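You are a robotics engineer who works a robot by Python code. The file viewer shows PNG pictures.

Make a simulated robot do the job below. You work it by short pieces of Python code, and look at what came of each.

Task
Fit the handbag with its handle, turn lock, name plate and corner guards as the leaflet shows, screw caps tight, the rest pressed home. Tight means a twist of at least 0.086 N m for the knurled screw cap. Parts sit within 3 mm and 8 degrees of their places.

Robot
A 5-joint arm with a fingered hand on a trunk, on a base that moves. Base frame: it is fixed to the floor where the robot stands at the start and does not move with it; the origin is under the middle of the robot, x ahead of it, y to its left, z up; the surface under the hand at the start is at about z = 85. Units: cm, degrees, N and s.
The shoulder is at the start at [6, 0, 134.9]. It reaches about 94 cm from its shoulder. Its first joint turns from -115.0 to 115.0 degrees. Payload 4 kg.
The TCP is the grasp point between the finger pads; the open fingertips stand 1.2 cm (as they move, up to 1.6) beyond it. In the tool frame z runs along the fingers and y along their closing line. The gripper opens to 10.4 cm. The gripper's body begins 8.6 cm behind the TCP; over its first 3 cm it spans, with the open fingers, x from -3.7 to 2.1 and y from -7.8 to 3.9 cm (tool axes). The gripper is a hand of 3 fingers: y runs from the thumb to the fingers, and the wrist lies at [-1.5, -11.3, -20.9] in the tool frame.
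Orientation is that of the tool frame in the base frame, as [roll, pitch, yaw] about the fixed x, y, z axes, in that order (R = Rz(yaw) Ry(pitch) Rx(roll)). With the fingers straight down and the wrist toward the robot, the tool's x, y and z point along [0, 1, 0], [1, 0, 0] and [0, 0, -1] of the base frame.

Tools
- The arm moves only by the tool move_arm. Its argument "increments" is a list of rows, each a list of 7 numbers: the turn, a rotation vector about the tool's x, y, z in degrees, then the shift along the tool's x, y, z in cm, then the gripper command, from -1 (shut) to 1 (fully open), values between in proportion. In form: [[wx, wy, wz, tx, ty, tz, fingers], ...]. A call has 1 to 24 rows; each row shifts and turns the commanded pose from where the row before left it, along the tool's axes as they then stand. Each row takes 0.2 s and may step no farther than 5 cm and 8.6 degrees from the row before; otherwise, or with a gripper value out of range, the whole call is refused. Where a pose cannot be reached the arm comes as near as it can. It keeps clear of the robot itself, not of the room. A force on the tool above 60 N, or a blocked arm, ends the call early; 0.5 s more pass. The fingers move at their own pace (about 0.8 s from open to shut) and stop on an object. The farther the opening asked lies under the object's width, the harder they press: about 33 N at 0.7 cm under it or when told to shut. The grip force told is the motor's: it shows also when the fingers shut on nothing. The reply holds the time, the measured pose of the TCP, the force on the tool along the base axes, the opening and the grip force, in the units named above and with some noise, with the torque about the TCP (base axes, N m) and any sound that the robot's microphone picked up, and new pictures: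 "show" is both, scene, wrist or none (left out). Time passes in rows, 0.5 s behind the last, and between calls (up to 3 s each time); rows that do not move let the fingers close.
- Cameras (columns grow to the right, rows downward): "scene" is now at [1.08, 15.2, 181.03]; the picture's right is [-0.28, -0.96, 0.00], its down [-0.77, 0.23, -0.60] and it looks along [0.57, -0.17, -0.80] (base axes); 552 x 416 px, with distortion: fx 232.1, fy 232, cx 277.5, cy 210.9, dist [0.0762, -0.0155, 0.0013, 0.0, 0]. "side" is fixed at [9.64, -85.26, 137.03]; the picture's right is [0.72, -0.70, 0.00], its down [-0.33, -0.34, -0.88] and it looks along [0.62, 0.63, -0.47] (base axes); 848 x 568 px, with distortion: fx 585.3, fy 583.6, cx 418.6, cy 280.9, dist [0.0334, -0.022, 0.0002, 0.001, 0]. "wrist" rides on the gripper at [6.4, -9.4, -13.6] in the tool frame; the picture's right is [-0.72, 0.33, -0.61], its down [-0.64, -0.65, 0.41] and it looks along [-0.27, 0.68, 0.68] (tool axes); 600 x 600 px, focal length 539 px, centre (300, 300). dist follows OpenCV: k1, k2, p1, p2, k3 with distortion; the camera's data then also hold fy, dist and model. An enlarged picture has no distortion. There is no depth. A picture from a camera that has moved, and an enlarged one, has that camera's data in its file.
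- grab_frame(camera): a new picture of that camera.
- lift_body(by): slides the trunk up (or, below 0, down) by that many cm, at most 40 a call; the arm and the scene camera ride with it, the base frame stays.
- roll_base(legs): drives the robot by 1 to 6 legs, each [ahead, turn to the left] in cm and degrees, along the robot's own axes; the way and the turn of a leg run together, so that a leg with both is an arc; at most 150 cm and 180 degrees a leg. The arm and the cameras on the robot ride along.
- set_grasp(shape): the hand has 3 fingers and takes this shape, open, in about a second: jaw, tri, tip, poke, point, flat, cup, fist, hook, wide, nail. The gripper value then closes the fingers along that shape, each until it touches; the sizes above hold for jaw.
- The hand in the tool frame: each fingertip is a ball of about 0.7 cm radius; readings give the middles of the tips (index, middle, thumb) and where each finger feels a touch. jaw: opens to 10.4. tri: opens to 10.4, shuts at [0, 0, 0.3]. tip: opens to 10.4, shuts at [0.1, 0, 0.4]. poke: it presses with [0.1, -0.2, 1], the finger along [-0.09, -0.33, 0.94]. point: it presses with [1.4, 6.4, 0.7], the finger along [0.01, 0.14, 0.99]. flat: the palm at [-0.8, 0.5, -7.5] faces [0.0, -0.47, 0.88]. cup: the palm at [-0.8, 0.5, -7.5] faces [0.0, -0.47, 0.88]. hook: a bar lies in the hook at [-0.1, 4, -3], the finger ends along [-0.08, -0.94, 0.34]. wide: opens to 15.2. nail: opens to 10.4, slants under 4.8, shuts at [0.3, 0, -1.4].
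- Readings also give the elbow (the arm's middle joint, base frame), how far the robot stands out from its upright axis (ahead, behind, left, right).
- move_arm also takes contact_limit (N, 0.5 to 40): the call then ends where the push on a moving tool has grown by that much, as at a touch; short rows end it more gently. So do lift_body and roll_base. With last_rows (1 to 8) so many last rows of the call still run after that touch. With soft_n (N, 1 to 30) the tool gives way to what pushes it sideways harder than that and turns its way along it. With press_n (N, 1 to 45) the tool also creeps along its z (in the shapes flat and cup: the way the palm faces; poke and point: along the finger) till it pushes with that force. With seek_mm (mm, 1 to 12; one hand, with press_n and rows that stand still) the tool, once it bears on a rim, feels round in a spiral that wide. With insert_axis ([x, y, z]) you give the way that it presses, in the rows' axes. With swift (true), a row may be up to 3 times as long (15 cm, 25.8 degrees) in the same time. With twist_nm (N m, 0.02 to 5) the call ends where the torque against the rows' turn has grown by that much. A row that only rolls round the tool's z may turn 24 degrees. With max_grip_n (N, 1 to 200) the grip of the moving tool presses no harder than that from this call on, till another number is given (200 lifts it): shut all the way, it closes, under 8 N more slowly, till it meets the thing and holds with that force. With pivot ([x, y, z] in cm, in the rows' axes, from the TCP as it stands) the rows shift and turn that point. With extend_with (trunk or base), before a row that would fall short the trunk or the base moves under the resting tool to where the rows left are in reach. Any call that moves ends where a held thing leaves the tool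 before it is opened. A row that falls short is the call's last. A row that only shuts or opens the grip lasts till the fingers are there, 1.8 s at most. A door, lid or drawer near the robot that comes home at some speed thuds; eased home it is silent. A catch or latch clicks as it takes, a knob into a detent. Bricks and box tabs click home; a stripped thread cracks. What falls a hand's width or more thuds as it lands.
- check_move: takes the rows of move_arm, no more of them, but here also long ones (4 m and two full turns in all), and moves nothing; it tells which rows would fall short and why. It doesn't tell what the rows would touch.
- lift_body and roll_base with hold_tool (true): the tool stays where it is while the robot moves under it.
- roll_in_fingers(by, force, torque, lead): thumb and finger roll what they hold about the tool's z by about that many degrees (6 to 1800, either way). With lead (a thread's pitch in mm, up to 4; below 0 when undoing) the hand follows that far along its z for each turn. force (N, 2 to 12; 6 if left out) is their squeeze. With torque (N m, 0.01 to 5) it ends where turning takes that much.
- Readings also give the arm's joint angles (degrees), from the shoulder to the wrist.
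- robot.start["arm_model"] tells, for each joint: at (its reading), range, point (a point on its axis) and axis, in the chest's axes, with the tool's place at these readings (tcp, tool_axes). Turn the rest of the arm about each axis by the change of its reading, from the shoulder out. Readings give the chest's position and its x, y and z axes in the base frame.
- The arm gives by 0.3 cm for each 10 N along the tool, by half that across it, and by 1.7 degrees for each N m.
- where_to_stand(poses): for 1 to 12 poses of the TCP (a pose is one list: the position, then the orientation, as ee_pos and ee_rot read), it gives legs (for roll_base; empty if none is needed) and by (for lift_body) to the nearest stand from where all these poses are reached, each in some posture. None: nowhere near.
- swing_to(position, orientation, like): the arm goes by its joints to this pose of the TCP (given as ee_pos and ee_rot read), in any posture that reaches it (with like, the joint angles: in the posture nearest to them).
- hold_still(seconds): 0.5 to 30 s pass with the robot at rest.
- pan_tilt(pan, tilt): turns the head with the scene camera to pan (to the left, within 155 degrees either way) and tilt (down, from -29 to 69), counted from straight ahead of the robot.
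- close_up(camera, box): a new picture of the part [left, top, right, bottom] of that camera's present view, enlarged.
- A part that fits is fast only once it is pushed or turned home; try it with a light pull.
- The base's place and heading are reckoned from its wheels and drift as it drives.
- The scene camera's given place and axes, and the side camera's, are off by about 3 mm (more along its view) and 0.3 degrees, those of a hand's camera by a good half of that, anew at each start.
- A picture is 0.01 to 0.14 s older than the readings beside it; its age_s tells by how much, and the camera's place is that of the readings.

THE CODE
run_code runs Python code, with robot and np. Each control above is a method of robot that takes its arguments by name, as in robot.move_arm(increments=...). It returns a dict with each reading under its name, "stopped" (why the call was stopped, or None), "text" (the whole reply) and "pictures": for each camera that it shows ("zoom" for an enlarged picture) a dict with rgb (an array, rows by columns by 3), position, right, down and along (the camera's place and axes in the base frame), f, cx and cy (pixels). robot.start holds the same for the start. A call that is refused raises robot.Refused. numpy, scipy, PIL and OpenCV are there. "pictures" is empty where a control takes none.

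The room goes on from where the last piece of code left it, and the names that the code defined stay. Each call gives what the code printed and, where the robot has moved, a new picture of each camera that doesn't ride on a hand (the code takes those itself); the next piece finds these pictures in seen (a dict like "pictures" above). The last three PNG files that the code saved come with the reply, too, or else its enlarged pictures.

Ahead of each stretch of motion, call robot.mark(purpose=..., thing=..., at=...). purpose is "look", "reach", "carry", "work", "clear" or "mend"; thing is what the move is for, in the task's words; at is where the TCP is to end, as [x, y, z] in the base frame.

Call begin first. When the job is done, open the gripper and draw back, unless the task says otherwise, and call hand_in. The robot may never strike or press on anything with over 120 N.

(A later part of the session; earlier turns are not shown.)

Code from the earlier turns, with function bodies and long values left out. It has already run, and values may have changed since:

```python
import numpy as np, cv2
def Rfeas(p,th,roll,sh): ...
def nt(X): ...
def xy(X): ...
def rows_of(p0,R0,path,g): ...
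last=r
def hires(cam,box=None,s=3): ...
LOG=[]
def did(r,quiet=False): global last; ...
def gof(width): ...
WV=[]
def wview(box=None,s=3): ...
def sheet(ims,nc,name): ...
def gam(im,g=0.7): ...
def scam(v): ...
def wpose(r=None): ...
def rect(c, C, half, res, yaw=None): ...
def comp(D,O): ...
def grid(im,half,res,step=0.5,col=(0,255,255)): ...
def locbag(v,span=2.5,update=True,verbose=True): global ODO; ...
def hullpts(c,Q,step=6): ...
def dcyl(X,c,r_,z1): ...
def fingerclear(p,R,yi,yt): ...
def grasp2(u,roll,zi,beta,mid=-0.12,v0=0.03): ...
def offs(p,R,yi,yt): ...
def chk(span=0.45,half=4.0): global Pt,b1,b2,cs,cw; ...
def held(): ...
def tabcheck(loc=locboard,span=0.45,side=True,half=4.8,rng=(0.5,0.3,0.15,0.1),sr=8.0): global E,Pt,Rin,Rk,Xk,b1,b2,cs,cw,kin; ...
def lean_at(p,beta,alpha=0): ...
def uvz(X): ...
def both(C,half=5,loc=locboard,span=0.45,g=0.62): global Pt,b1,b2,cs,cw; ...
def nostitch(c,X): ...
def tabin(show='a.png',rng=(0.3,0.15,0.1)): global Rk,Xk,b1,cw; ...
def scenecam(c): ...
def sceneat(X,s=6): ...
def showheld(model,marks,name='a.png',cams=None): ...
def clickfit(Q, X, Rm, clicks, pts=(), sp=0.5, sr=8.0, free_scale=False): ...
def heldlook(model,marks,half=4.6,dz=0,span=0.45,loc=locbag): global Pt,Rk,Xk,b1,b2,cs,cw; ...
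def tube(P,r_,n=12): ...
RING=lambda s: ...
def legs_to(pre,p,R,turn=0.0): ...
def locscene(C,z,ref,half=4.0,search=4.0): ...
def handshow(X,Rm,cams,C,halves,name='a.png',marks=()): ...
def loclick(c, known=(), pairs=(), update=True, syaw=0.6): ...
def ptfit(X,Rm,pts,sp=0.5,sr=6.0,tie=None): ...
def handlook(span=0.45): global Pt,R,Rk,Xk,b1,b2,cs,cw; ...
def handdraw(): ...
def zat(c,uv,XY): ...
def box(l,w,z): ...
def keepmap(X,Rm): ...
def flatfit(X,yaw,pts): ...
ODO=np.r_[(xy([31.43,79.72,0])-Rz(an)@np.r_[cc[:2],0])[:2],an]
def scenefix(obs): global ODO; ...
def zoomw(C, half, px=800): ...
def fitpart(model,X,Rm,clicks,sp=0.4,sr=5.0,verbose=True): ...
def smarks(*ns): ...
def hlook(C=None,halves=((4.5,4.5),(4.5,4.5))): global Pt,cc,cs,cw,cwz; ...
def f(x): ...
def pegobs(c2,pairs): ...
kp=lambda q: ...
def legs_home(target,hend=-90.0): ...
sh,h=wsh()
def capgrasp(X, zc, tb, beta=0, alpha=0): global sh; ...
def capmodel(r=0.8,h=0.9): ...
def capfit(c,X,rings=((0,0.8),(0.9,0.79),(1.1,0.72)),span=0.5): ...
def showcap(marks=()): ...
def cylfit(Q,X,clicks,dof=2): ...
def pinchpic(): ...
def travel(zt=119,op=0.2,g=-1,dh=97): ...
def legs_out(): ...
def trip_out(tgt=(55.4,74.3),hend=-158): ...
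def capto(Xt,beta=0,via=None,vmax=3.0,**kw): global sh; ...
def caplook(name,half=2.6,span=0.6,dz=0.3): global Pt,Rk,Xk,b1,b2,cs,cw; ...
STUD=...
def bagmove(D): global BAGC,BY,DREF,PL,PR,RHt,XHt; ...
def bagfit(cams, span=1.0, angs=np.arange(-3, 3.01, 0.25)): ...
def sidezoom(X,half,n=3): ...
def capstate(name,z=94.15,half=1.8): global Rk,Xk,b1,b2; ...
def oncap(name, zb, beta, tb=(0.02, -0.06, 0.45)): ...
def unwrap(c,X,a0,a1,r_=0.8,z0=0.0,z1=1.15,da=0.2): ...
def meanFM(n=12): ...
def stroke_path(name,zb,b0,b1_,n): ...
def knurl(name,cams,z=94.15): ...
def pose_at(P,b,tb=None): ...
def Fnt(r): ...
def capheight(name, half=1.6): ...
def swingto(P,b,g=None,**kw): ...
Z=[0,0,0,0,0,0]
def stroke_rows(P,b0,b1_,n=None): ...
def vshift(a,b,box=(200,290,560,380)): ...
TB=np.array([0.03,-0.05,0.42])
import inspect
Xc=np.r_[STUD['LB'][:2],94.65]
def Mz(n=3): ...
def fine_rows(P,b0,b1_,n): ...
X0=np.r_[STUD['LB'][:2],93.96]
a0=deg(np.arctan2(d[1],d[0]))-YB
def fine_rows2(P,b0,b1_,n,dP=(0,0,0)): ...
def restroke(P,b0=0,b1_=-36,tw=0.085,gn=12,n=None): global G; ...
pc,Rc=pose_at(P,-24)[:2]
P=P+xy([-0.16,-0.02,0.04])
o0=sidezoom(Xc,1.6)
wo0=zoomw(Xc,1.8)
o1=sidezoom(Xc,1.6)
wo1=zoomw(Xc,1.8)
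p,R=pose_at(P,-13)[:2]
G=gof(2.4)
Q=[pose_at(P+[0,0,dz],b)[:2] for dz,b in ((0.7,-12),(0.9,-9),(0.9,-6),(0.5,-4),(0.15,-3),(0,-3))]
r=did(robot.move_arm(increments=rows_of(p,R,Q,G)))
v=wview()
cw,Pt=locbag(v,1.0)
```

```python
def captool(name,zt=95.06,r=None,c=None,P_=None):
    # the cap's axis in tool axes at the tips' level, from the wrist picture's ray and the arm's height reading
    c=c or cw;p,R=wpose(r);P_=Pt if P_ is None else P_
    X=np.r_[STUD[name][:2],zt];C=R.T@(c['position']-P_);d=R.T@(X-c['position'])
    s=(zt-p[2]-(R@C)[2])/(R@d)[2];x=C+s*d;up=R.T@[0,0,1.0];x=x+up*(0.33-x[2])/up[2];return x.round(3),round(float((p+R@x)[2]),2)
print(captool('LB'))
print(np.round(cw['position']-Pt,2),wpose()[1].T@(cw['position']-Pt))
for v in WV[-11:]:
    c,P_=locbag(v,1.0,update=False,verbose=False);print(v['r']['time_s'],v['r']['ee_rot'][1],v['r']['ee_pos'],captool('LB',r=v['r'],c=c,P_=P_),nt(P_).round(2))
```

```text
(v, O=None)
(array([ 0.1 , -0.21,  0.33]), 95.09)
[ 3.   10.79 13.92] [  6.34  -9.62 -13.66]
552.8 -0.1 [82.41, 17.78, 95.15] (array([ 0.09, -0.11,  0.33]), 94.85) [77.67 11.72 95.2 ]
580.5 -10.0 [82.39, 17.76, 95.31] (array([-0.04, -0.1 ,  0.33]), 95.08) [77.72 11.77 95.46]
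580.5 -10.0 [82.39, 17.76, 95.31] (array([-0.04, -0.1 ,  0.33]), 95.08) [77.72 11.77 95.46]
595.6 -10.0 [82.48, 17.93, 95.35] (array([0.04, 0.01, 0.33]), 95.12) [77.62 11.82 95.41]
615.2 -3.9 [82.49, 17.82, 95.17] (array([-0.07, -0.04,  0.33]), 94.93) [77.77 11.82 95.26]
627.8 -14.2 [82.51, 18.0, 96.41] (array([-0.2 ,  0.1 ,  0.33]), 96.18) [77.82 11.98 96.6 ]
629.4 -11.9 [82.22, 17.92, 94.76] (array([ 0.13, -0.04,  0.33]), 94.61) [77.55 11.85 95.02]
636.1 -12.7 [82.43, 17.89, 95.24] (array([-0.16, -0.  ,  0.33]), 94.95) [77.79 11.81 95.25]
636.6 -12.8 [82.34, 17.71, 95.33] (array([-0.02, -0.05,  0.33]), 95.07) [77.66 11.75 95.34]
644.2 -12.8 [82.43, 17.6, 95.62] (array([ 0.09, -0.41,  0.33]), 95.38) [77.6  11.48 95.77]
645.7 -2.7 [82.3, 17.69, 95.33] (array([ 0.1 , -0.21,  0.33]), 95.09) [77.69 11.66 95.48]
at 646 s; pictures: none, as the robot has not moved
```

```python
robot.mark(purpose='work',thing='knurled screw cap',at=[float(x) for x in last['ee_pos']])
p,R=pose_at(P,-3)[:2];P=P+R@[0.06,-0.13,0]+[0,0,-0.15]
r=did(robot.move_arm(increments=rows_of(p,R,[pose_at(P,-3)[:2]],G)+[Z+[-1]],max_grip_n=6),True);G=-1
def st(r): print(r['time_s'],'rot',r['ee_rot'][1:],'pos',r['ee_pos'],'F',Fnt(r),'M',r['moment'],'gf',r['grasp_force'],'tips',r['fingertips'][0],r['fingertips'][2],'touch',r.get('touch'),r['stopped'],r.get('heard') or '')
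st(r);ss=[sidezoom(Xc,1.6)];b=-3
for b2_ in (-8,-12.5,-17,-21.5,-26):
    r=did(robot.move_arm(increments=([Z+[-1]] if b==-3 else [])+fine_rows2(P,b,b2_,3),twist_nm=0.09,max_grip_n=13),True);st(r);b=b2_
    ss.append(sidezoom(Xc,1.6))
    if r['stopped'] or r['gripper_width']<0.85 or abs(Fnt(r)[0])>4.5: break
sheet([gam(unwrap(c,X0,a0-85,a0+85)[60:240],0.55) for c in ss],1,'b.png')
```

```text
647.1 rot [-2.8, 27.8] pos [82.27, 17.88, 95.08] F [-0.8 -1.6  0.4] M [0.0, 0.0, -0.01] gf 5.9 tips [0.09, 1.17, 0.47] [-0.02, -1.4, 0.22] touch [[0.1, 0.72, 0.41], None, [0.08, -0.81, 0.28]] None 
648.3 rot [-7.8, 20.9] pos [82.31, 17.91, 95.03] F [-2.1 -0.6  1. ] M [0.01, 0.02, -0.01] gf 13.1 tips [0.09, 1.09, 0.48] [-0.09, -1.34, 0.3] touch [[-0.05, 0.6, 0.37], None, [-0.02, -0.75, 0.28]] None
at 648 s; pictures: scene, side, b.png
```

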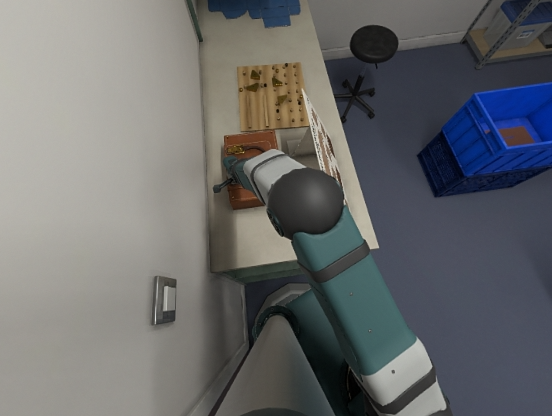

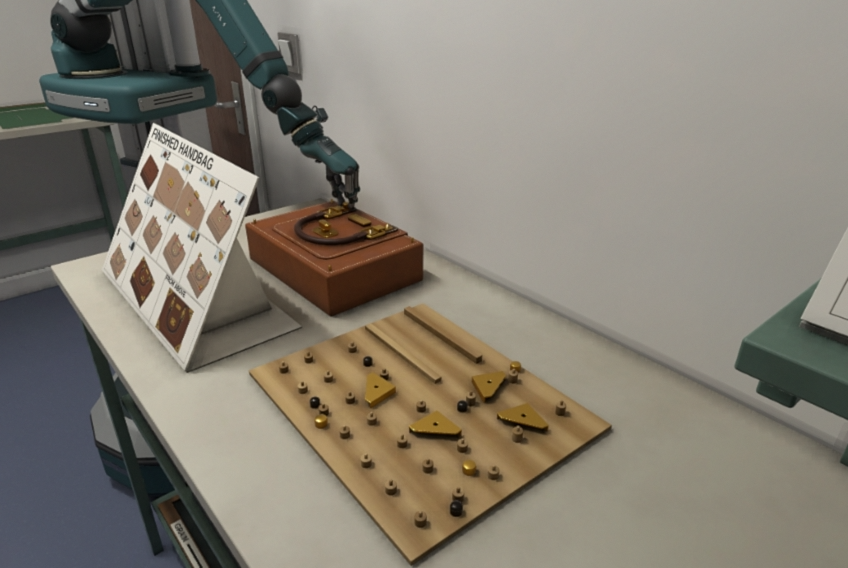

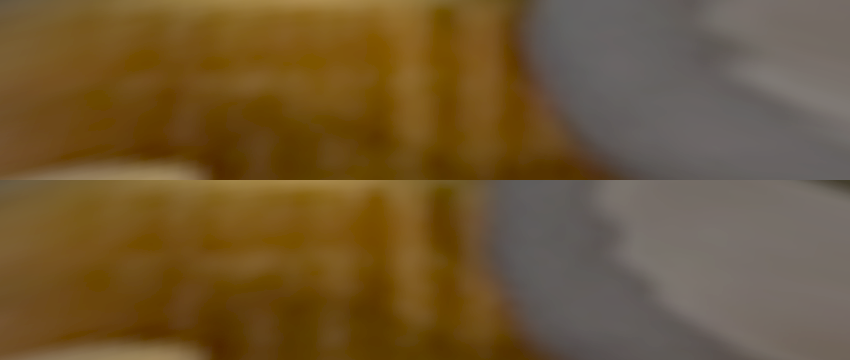

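```python
tw=lambda r:r['fingertips'][0][1]-r['fingertips'][2][1]
for b2_ in (-12.5,-17,-21.5,-26,-31):
    r=did(robot.move_arm(increments=fine_rows2(P,b,b2_,3),twist_nm=0.09),True);st(r);b=b2_
    ss.append(sidezoom(Xc,1.6))
    if r['stopped'] or tw(r)<2.1 or abs(Fnt(r)[0])>4.5: break
sheet([gam(unwrap(c,X0,a0-85,a0+85)[60:240],0.55) for c in ss],1,'b.png')
```

```text
649.1 rot [-12.5, 15.1] pos [82.37, 17.82, 95.01] F [ 1.  -2.2 -0.6] M [-0.03, -0.01, 0.09] gf 13.4 tips [0.09, 1.09, 0.48] [-0.21, -1.3, 0.29] touch [[-0.02, 0.67, 0.42], None, [0.04, -0.84, 0.29]] None 
650.3 rot [-16.9, 9.6] pos [82.39, 17.82, 95.02] F [ 0.9 -1.3  0.6] M [0.03, -0.01, 0.06] gf 13.1 tips [0.09, 1.09, 0.48] [-0.12, -1.2, 0.29] touch [[0.01, 0.66, 0.49], None, [-0.1, -0.72, 0.28]] None 
651.3 rot [-21.5, 4.8] pos [82.36, 17.84, 95.01] F [ 1.9 -2.5 -0.6] M [0.02, 0.02, 0.06] gf 13.1 tips [0.09, 1.09, 0.48] [-0.12, -1.2, 0.29] touch [[0.03, 0.82, 0.31], None, [0.02, -0.75, 0.23]] None 
652.3 rot [-25.9, 0.4] pos [82.34, 17.83, 95.0] F [-0.5 -2.8 -0.8] M [0.0, 0.02, 0.1] gf 13.2 tips [0.09, 1.09, 0.48] [0.06, -1.3, 0.21] touch [[-0.04, 0.8, 0.43], None, [-0.04, -0.75, 0.29]] None 
653.4 rot [-31.1, -4.0] pos [82.49, 17.74, 95.04] F [ 6.9 -5.5  0.2] M [-0.01, 0.01, 0.03] gf 13.0 tips [0.09, 0.95, 0.53] [0.72, -0.96, 0.19] touch [[-0.03, 0.71, 0.34], None, [0.37, -0.53, 0.21]] None
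at 653 s; pictures: scene, side, b.png
```

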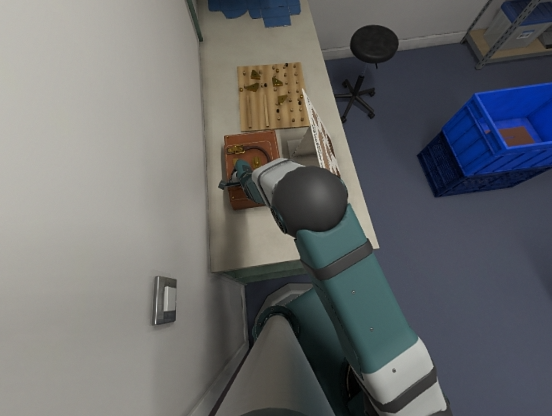

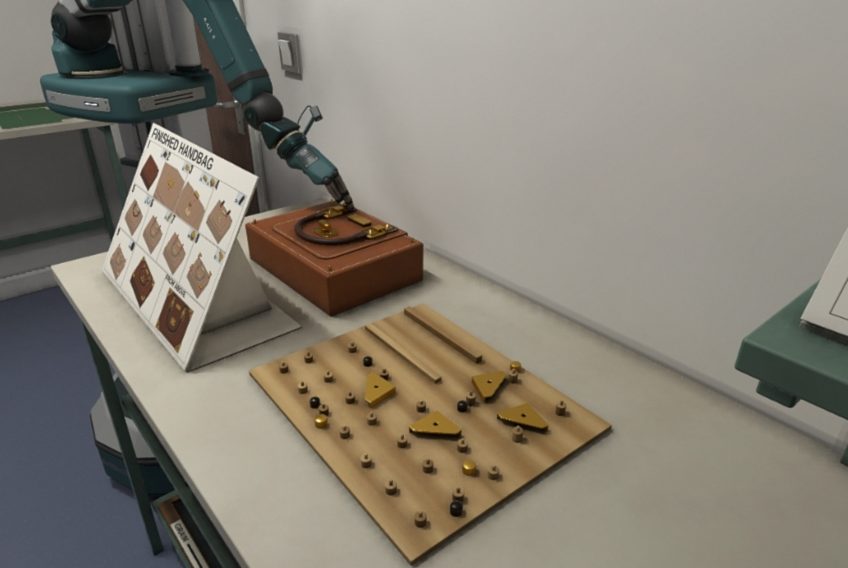

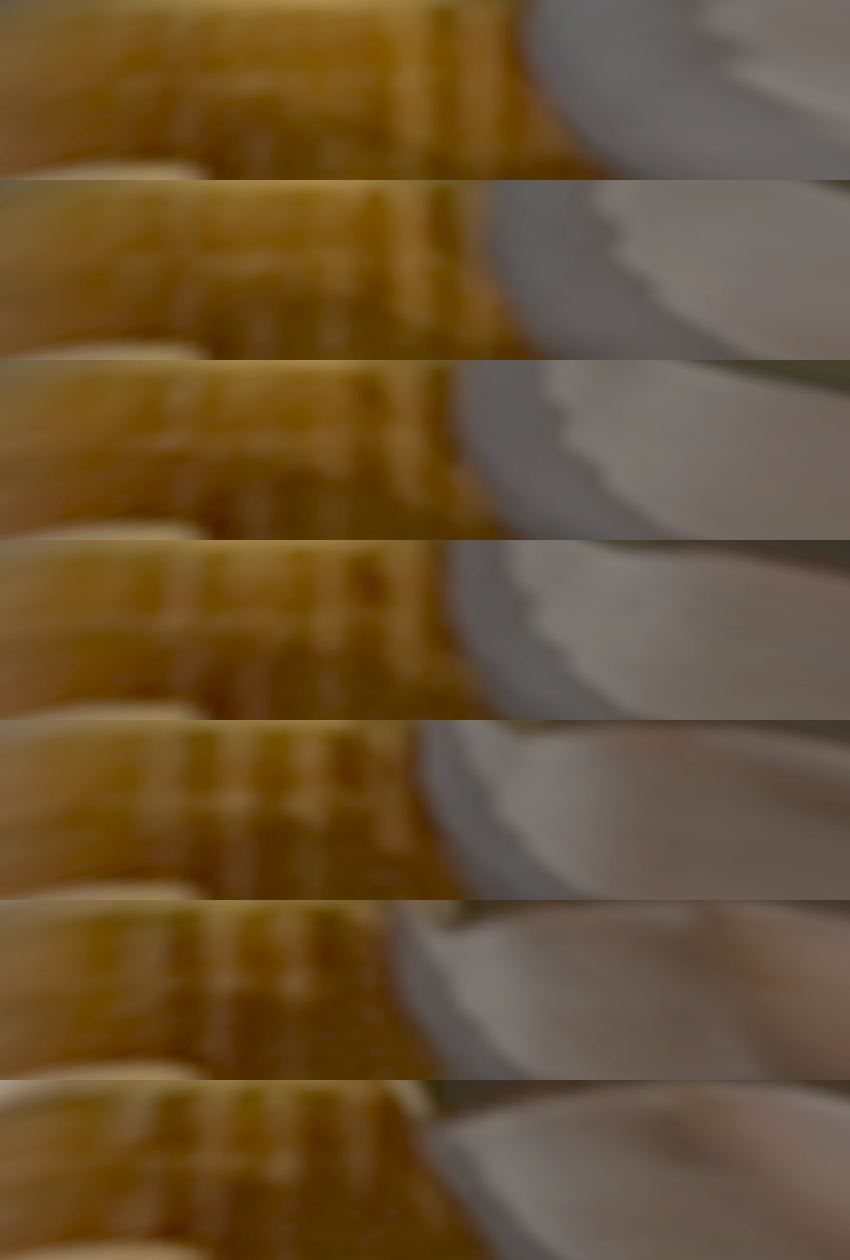

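```python
p,R=pose_at(P,b)[:2];G=gof(2.2);P=P+xy([0,-0.05,0]);Fw,Bw,Q=stroke_rows(P,-2,b)
r=did(robot.move_arm(increments=[Z+[G]]+rows_of(p,R,Q[-2::-1],G),max_grip_n=6),True);b=-2;st(r)
D=bagfit([scam(hires('side',[235,185,440,320],6))],0.5,np.arange(-1.5,1.51,0.25))
v=wview();cw,Pt=locbag(v,1.0);print(captool('LB'));ss=[ss[-1],sidezoom(Xc,1.6)]
sheet([gam(unwrap(c,X0,a0-85,a0+85)[60:240],0.55) for c in ss],1,'b.png')
```

```text
656.4 rot [-1.9, 29.0] pos [82.5, 17.84, 95.16] F [0.8 1.1 0.4] M [-0.03, -0.01, -0.02] gf 0.0 tips [0.02, 1.84, 0.41] [0.02, -1.86, 0.24] touch None None 
bagfit n [301] rms 0.008 centre [-0.02 -0.01  0.  ] LB [-0.02 -0.01  0.  ] an 0.01
locbag n 53 of 115 rms 0.019 shift [-0.05  0.    0.06] rot [ 0.04 -0.16 -0.27]
(array([ 0.04, -0.18,  0.33]), 94.89)
at 656 s; pictures: scene, side, b.png
```

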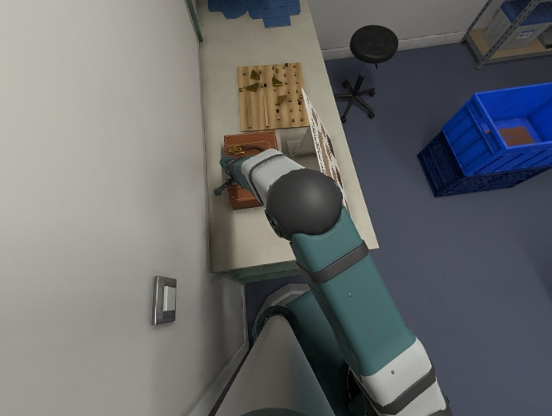

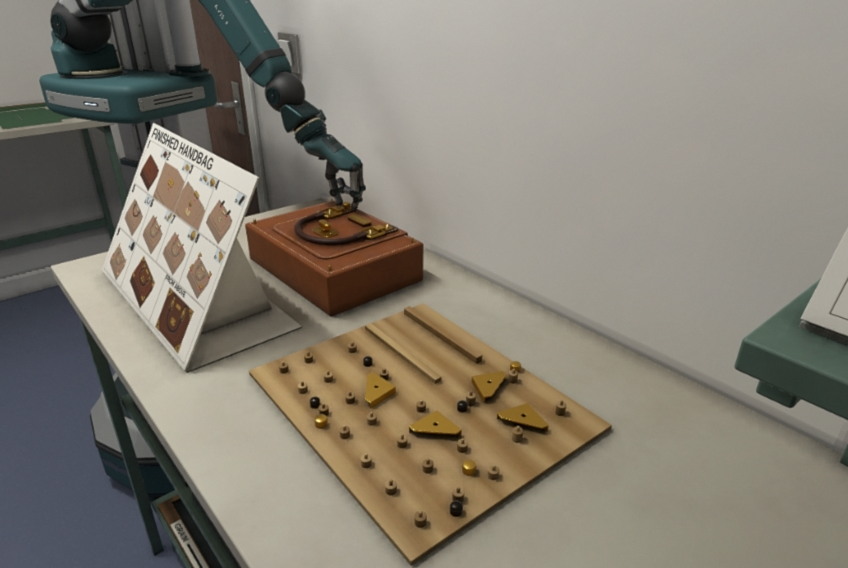

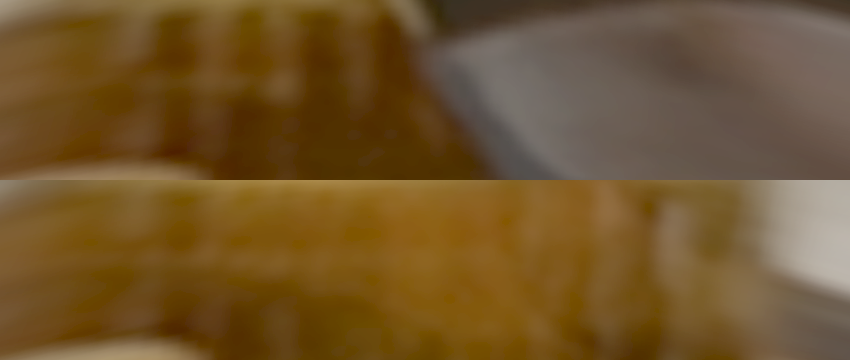

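```python
robot.mark(purpose='work',thing='knurled screw cap',at=[float(x) for x in last['ee_pos']])
p,R=pose_at(P,b)[:2];P=P+[0,0,-0.05]
r=did(robot.move_arm(increments=rows_of(p,R,[pose_at(P,b)[:2]],G)+[Z+[-1]],max_grip_n=6),True);G=-1;st(r);ss=[sidezoom(Xc,1.6)]
def cx(name):
    global cw,Pt
    v=wview();cw,Pt=locbag(v,0.6,verbose=False);return captool(name)[0]
for i,b2_ in enumerate((-8,-13,-17.5,-22,-26.5,-31)):
    c=cx('LB');print('   cap in tool',c);R=wpose()[1];ex=R[:,0]*[1,1,0];dP=nt(ex*np.clip(0.7*(c[0]-0.04),-0.1,0.1))+([-0.04,0,0] if i<2 else 0)
    r=did(robot.move_arm(increments=([Z+[-1]] if i==0 else [])+fine_rows2(P,b,b2_,3,dP),twist_nm=0.09,max_grip_n=15),True);st(r);b=b2_;P=P+xy(dP)
    ss.append(sidezoom(Xc,1.6))
    if r['stopped'] or tw(r)<2.1 or abs(Fnt(r)[0])>4.5 or r['fingertips'][2][0]>0.2 or r['moment'][2]>0.115: break
print(cx('LB'),Mz(3))
sheet([gam(unwrap(c,X0,a0-85,a0+85)[60:240],0.55) for c in ss],1,'b.png')
```

```text
657.8 rot [-2.0, 29.0] pos [82.44, 17.77, 95.14] F [ 0.3 -0.   0.4] M [0.0, 0.03, 0.02] gf 5.4 tips [0.02, 1.19, 0.4] [0.07, -1.42, 0.34] touch [[0.0, 0.58, 0.38], None, [-0.02, -0.81, 0.31]] None 
   cap in tool [ 0.04 -0.17  0.33]
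659.1 rot [-7.9, 20.7] pos [82.34, 17.7, 95.15] F [ 0.8 -0.   1.6] M [-0.01, -0.01, 0.01] gf 7.1 tips [0.15, 1.22, 0.38] [-0.04, -1.28, 0.2] touch [[0.07, 0.74, 0.42], None, [0.0, -0.82, 0.36]] None 
   cap in tool [ 0.06 -0.11  0.33]
660.1 rot [-13.0, 14.2] pos [82.29, 17.69, 95.16] F [0.6 0.5 1.1] M [0.0, -0.02, 0.01] gf 6.7 tips [0.04, 1.13, 0.43] [-0.12, -1.51, 0.27] touch [[0.07, 0.69, 0.37], None, [0.02, -0.77, 0.31]] None 
   cap in tool [ 0.08 -0.07  0.33]
661.0 rot [-17.2, 9.0] pos [82.31, 17.72, 95.14] F [ 0.7  0.1 -0.7] M [0.0, 0.02, 0.05] gf 7.3 tips [0.11, 1.22, 0.45] [-0.12, -1.37, 0.38] touch [[-0.11, 0.7, 0.28], None, [-0.02, -0.76, 0.29]] None 
   cap in tool [ 0.05 -0.07  0.33]
661.9 rot [-21.9, 4.4] pos [82.35, 17.82, 95.0] F [2.2 0.1 0.6] M [0.02, 0.01, 0.05] gf 14.8 tips [0.02, 1.13, 0.37] [0.01, -1.24, 0.27] touch [[-0.04, 0.75, 0.35], None, [-0.08, -0.8, 0.24]] None 
   cap in tool [-0.01 -0.04  0.33]
662.8 rot [-26.4, -0.2] pos [82.32, 17.83, 94.97] F [ 0.8  0.2 -0.1] M [-0.03, 0.01, 0.09] gf 14.9 tips [0.02, 1.13, 0.37] [-0.11, -1.31, 0.29] touch [[0.02, 0.77, 0.32], None, [0.03, -0.76, 0.3]] None 
   cap in tool [-0.01 -0.02  0.33]
663.8 rot [-31.0, -4.1] pos [82.29, 17.87, 95.14] F [ 1.5 -0.5  0.4] M [0.01, -0.02, 0.1] gf 15.1 tips [0.14, 1.21, 0.34] [-0.03, -1.18, 0.31] touch [[0.0, 0.84, 0.43], None, [0.11, -0.75, 0.29]] None 
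[ 0.11 -0.    0.33] (array([-0.01, -0.  ,  0.06]), array([ 1.7, -0.2,  0.3]))
at 665 s; pictures: scene, side, b.png
```

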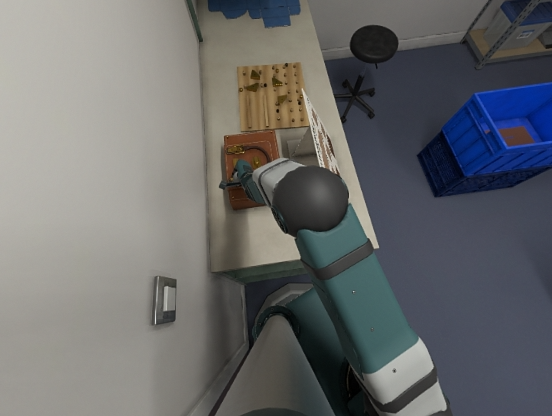

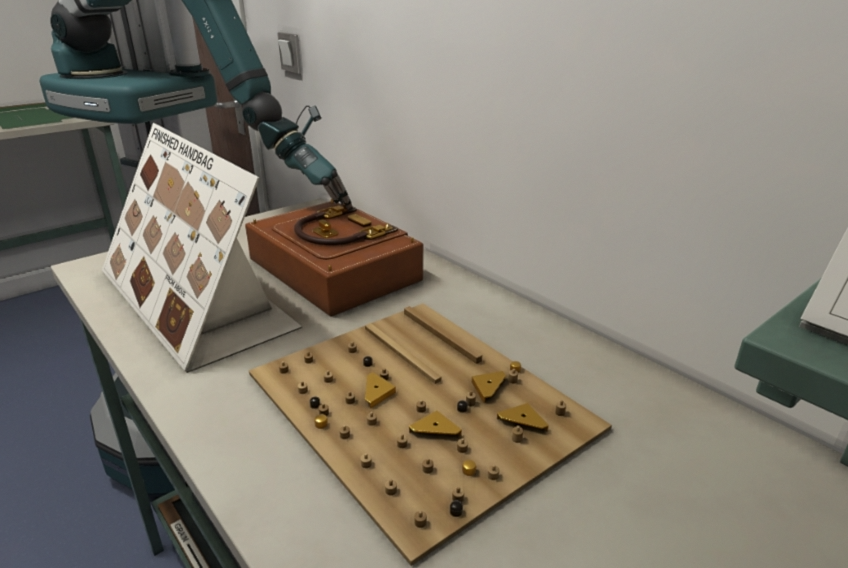

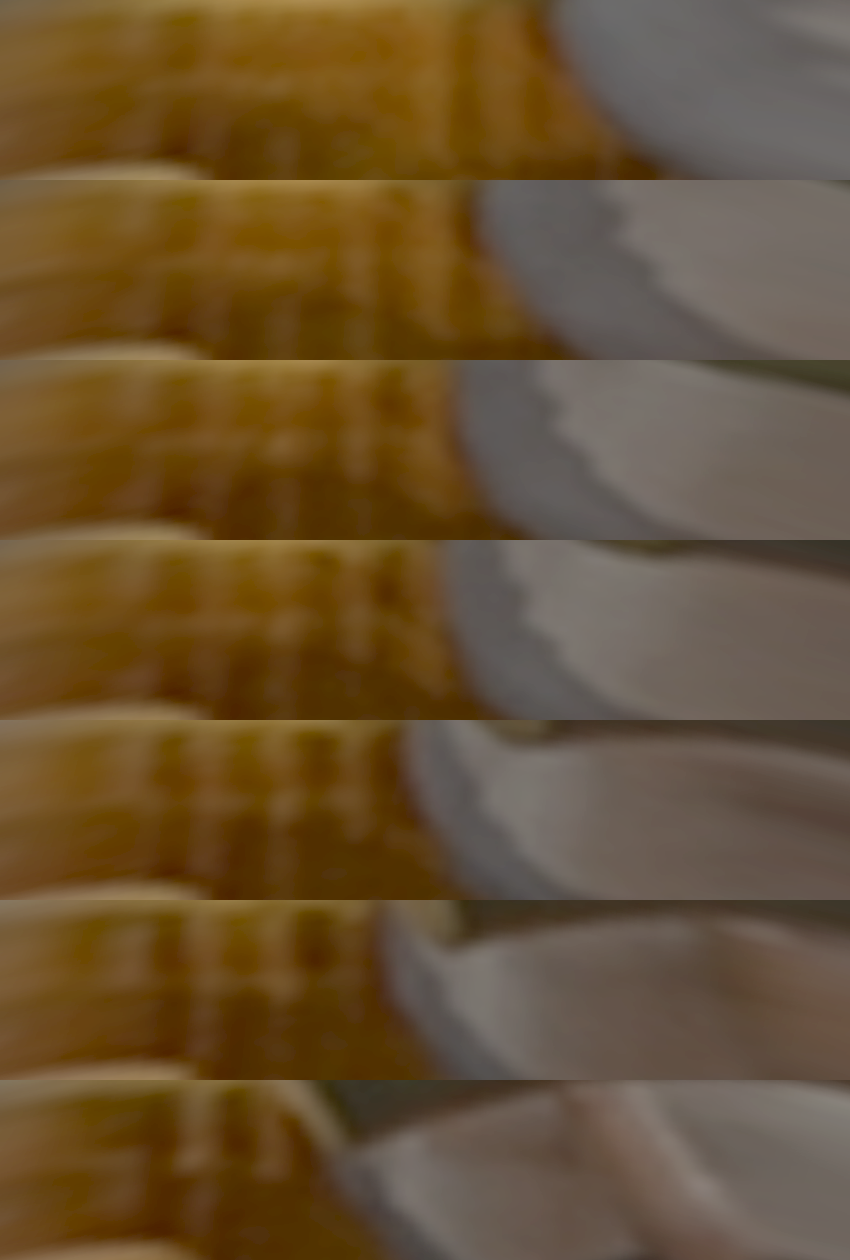

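```python
ss=ss[-2:]
for i,b2_ in enumerate((-36,-41,-46)):
    c=cx('LB');print('   cap in tool',c);R=wpose()[1];ex=R[:,0]*[1,1,0];dP=nt(ex*np.clip(0.6*(c[0]-0.04),-0.08,0.08))
    r=did(robot.move_arm(increments=([Z+[-1]] if i==0 else [])+fine_rows2(P,b,b2_,3,dP),twist_nm=0.07,max_grip_n=18),True);st(r);b=b2_;P=P+xy(dP)
    ss.append(sidezoom(Xc,1.6))
    if r['stopped'] or tw(r)<2.1 or abs(Fnt(r)[0])>4.5 or r['fingertips'][2][0]>0.2 or r['moment'][2]>0.125: break
M=[robot.hold_still(seconds=0.5)['moment'][2] for i in range(4)];print(cx('LB'),M)
sheet([gam(unwrap(c,X0,a0-85,a0+85)[60:280],0.5) for c in ss],1,'b.png');sheet([gam(c['rgb'],0.6) for c in (ss[-1],zoomw(Xc,1.8))],2,'a.png')
```

```text
cap in tool [0.14 0.02 0.33]
666.6 rot [-36.4, -7.5] pos [82.57, 17.66, 95.49] F [ 9.1 -4.8  8.3] M [-0.03, -0.07, 0.01] gf 0.0 tips [0.33, 0.58, 0.14] [0.6, -0.25, 0.02] touch [[0.24, 0.25, 0.32], None, None] None 
[-0.65 -0.75  0.33] [0.04, -0.05, 0.01, 0.0]
at 669 s; pictures: scene, side, b.png, a.png
```

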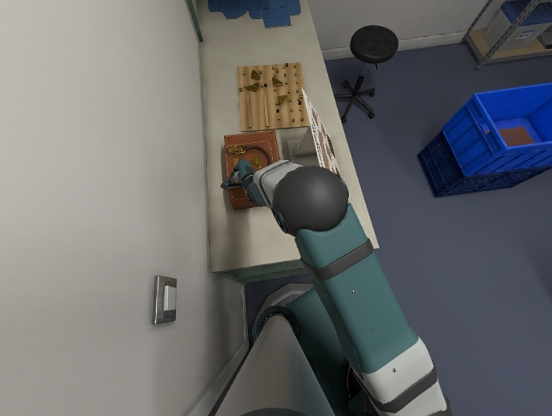

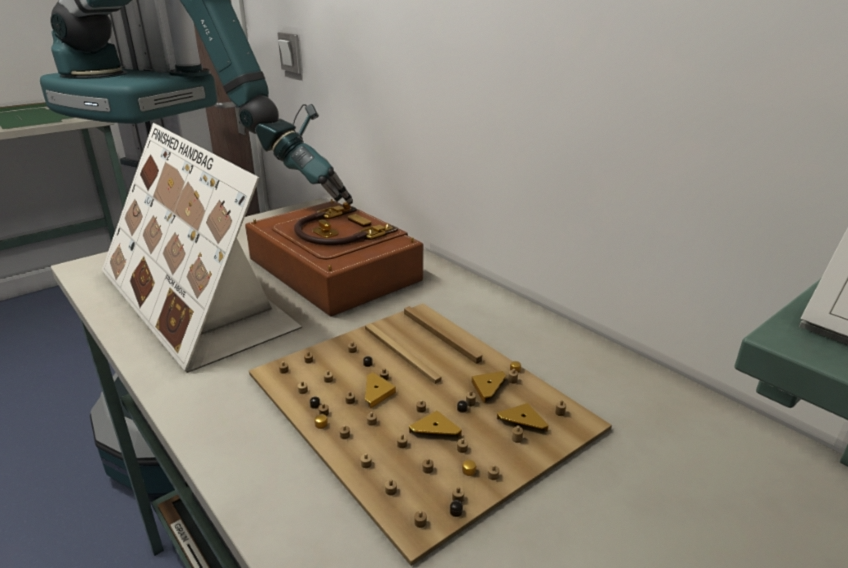

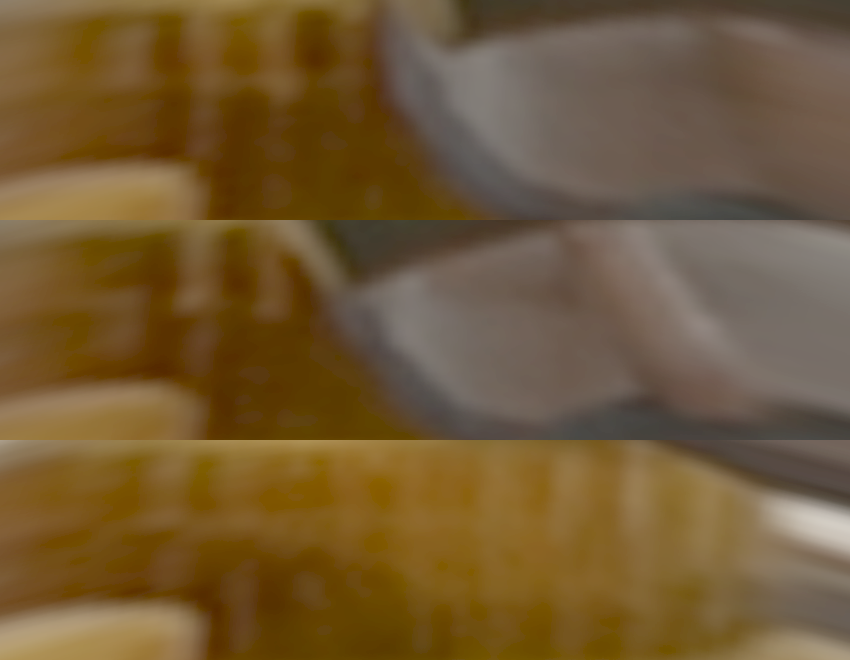

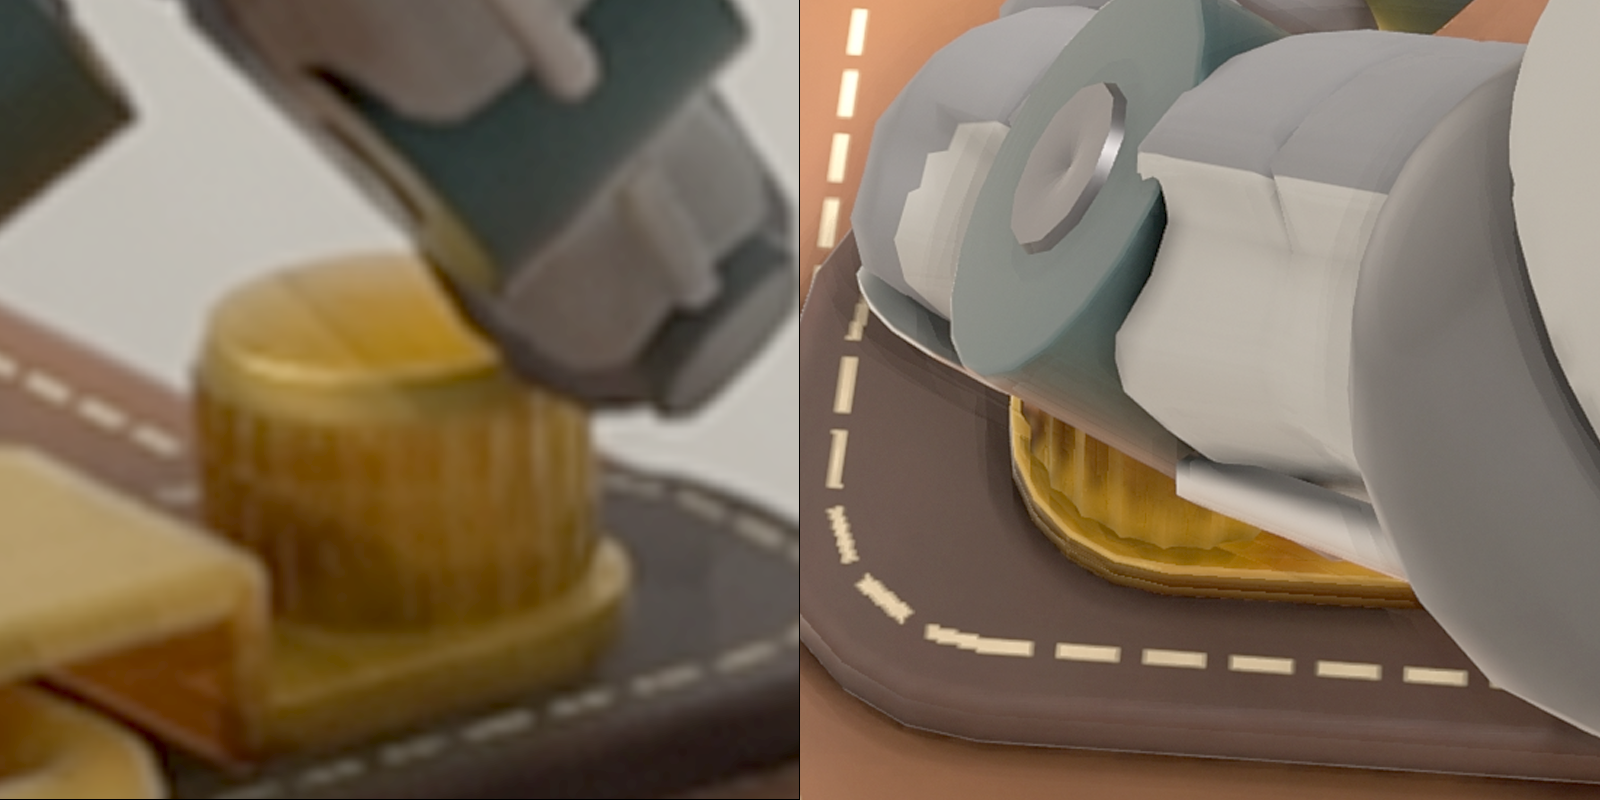

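```python
robot.mark(purpose='mend',thing='knurled screw cap',at=[float(x) for x in np.array(last['ee_pos'])+[0,0,2]])
p,R=pose_at(P,b)[:2];G=gof(2.6)
Q=[pose_at(P+[0,0,dz],bb)[:2] for dz,bb in ((0.9,-35),(1.7,-31),(2.2,-26),(2.5,-21),(2.6,-16.5),(2.6,-12),(2.6,-8))]
r=did(robot.move_arm(increments=rows_of(p,R,Q,[-1]+[G]*6),max_grip_n=6),True);st(r)
r=did(robot.set_grasp(shape='nail'),True);st(r)
D=bagfit([scam(hires('side',[235,185,440,320],6))],0.5,np.arange(-1.5,1.51,0.25))
v=wview();cw,Pt=locbag(v,1.0)
c=zoomw(np.r_[STUD['LF'][:2],94.2],4.0);sheet([gam(c['rgb'],0.6),gam(sidezoom(np.r_[STUD['LF'][:2],94.2],4.0)['rgb'],0.6)],2,'a.png')
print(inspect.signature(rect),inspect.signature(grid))
for i,r_ in enumerate(LOG):
    if r_.get('shape')=='nail' and r_['grasp_force']>2: print(r_['time_s'],r_['gripper_width'],r_['grasp_force'],r_['fingertips'][0],r_['fingertips'][2],r_.get('touch'))
```

```text
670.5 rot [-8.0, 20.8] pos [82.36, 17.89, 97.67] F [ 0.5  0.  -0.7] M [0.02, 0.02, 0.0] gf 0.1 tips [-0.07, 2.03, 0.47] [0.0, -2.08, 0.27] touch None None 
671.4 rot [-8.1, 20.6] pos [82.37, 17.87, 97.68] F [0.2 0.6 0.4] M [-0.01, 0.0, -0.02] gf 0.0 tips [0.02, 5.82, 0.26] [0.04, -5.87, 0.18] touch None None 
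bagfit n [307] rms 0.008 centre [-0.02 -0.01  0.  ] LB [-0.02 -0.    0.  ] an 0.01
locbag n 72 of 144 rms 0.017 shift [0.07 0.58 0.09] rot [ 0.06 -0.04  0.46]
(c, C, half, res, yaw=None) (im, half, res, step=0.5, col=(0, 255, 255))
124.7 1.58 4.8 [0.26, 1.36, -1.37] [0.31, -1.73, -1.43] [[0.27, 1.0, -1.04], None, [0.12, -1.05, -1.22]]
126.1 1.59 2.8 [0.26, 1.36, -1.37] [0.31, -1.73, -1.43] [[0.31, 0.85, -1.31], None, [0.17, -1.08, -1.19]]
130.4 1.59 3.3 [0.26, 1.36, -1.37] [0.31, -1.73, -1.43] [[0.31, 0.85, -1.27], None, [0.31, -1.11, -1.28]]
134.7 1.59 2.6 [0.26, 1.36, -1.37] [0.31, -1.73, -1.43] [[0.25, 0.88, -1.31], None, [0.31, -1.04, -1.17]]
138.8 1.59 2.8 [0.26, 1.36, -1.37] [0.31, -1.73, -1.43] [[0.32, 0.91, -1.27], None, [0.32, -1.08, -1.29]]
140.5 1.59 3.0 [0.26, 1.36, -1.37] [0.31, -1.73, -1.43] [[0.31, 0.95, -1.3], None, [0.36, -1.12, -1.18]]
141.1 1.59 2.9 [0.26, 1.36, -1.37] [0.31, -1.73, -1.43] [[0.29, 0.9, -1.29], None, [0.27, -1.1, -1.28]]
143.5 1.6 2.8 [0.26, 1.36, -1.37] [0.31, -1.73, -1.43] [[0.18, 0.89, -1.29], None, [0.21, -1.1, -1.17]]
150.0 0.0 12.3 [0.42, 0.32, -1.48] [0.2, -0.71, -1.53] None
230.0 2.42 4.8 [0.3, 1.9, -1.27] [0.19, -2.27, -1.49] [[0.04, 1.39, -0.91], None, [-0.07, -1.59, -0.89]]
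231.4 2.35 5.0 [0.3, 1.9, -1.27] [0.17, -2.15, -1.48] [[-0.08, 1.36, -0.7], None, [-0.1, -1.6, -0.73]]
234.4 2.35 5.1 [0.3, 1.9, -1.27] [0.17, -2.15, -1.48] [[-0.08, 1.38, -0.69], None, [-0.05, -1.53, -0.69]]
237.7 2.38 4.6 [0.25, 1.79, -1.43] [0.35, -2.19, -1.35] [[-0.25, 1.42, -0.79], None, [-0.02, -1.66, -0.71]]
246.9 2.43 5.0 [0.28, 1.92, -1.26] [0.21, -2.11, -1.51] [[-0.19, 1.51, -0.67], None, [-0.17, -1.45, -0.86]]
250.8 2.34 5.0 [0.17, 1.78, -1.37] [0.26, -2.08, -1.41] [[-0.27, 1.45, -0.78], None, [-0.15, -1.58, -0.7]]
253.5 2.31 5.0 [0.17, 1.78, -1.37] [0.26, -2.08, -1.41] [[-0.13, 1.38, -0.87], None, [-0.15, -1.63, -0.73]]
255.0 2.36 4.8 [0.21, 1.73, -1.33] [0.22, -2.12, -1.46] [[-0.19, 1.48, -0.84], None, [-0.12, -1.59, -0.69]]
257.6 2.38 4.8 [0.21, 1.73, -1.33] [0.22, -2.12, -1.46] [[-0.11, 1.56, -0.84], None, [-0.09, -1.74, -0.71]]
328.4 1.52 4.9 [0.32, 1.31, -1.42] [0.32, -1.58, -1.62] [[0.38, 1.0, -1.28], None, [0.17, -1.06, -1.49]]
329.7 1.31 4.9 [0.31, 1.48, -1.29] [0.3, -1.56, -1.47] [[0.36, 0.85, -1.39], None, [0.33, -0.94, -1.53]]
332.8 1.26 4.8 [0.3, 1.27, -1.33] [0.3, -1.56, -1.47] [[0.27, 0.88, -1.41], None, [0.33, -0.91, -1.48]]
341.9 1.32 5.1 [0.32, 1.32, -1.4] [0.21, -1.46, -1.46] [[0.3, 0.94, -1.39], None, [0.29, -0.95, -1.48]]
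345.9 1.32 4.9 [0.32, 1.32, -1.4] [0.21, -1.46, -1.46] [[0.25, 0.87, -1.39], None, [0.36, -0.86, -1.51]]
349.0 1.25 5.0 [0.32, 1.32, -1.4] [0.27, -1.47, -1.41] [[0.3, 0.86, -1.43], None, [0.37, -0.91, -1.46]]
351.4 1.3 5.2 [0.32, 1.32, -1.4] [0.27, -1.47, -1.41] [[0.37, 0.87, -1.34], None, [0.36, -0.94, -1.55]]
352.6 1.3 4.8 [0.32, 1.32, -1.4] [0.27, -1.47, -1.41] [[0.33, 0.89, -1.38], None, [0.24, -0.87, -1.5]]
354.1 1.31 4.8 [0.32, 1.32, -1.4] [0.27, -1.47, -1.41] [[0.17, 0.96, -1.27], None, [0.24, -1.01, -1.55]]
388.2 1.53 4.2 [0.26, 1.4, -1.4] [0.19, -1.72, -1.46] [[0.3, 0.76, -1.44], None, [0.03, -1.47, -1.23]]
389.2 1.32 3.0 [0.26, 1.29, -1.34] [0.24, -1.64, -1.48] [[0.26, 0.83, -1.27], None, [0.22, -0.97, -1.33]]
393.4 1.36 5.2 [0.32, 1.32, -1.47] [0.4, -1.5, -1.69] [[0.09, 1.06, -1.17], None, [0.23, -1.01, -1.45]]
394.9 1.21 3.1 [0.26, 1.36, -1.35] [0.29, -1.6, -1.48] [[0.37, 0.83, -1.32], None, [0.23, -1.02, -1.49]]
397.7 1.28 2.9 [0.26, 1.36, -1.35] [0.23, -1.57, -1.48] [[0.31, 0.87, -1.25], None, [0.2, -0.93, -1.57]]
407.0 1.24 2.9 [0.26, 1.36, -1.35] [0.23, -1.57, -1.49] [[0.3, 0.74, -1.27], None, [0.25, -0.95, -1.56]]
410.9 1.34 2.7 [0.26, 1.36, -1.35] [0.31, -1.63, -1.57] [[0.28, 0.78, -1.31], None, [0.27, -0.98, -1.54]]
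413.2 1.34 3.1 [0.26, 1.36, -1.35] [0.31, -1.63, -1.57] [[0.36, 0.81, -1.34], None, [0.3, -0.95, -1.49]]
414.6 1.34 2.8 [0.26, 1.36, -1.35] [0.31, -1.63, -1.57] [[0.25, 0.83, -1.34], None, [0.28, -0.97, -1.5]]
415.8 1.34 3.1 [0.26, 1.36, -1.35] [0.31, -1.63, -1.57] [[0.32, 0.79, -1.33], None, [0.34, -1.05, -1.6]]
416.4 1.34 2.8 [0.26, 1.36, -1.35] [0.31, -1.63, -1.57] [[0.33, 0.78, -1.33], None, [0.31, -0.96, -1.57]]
at 681 s; pictures: scene, side, a.png
```

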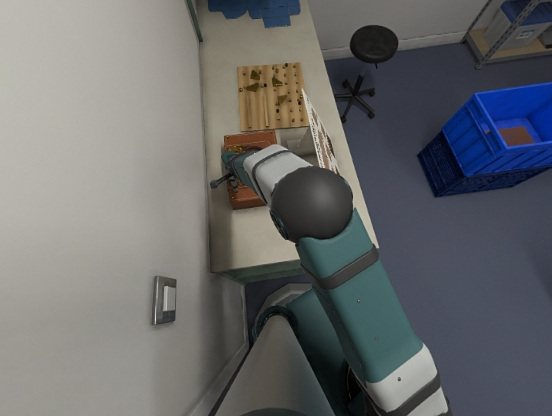

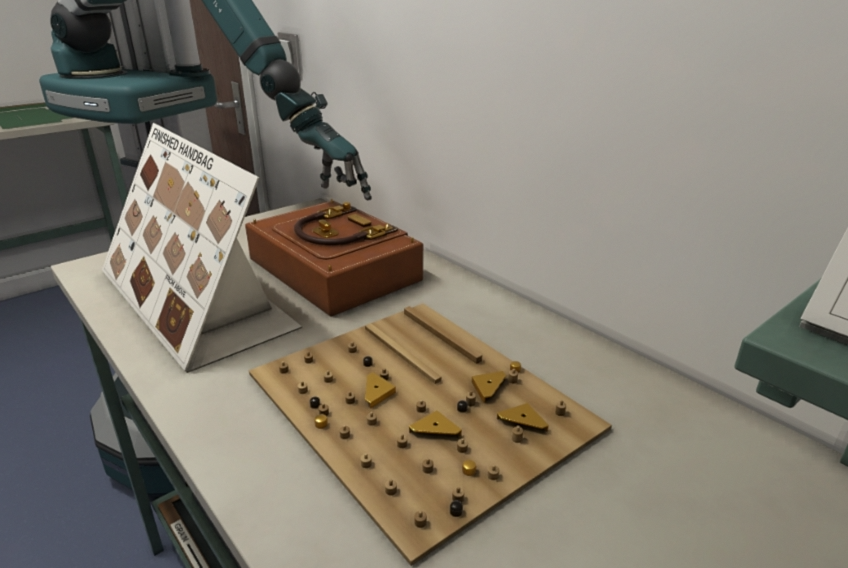

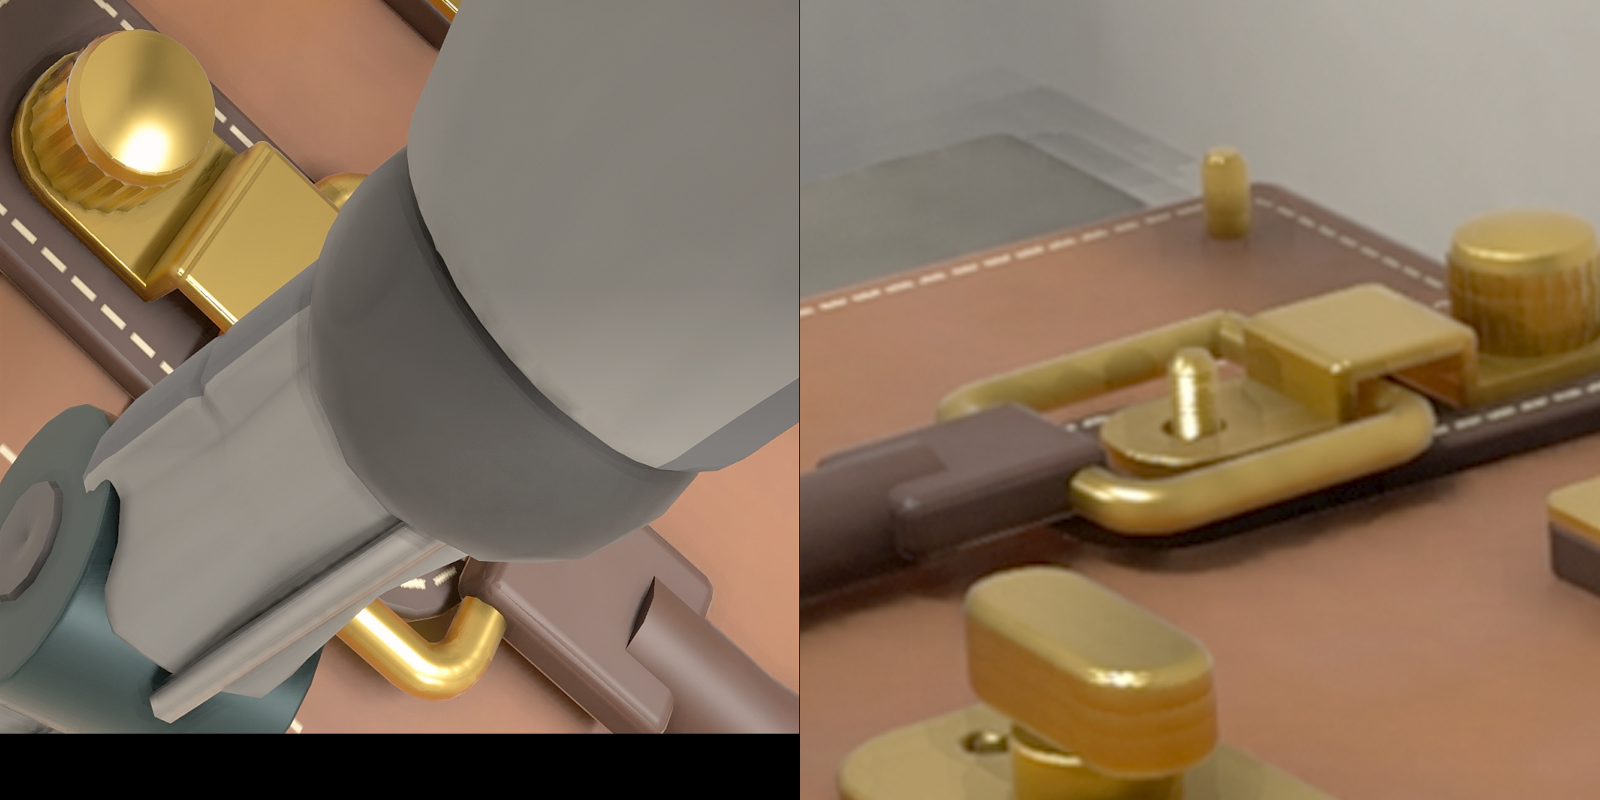

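```python
TBt=TB.copy();TB=np.array([0.27,-0.1,-1.42])
ODO=comp(np.r_[xy([-0.07,-0.58,0])[:2],0],ODO)
p,R=wpose();P=np.r_[STUD['LB'][:2],96.3];print(nt(p+R@TBt),nt(P))
robot.mark(purpose='reach',thing='knurled screw cap',at=[82.2,17.8,93.4])
G=gof(2.6);pe,Re=pose_at(P,-11)[:2]
Q=[(p+(pe-p)*u,Rfeas(p+(pe-p)*u,*capgrasp(np.r_[P[:2],0],P[2],TB,-8-3*u)[1:3],sh)) for u in (0.03,0.1,0.25,0.5,0.8,1)]
r=did(robot.move_arm(increments=rows_of(p,R,Q,G)),True);st(r);b=-11
v=wview();cw,Pt=locbag(v,0.45);capstate('LB',93.96,2.6)
```

```text
[77.7  11.33 97.36] [77.72 11.85 96.3 ]
682.8 rot [-10.9, 17.2] pos [82.28, 18.19, 94.87] F [1.2 0.4 0. ] M [0.02, 0.02, 0.02] gf 4.3 tips [0.23, 2.05, -1.4] [0.17, -2.17, -1.48] touch None None 
locbag n 42 of 123 rms 0.016 shift [0.1  0.16 0.02] rot [ 0.03 -0.01  0.05]
at 683 s; pictures: scene, side, a.png
```

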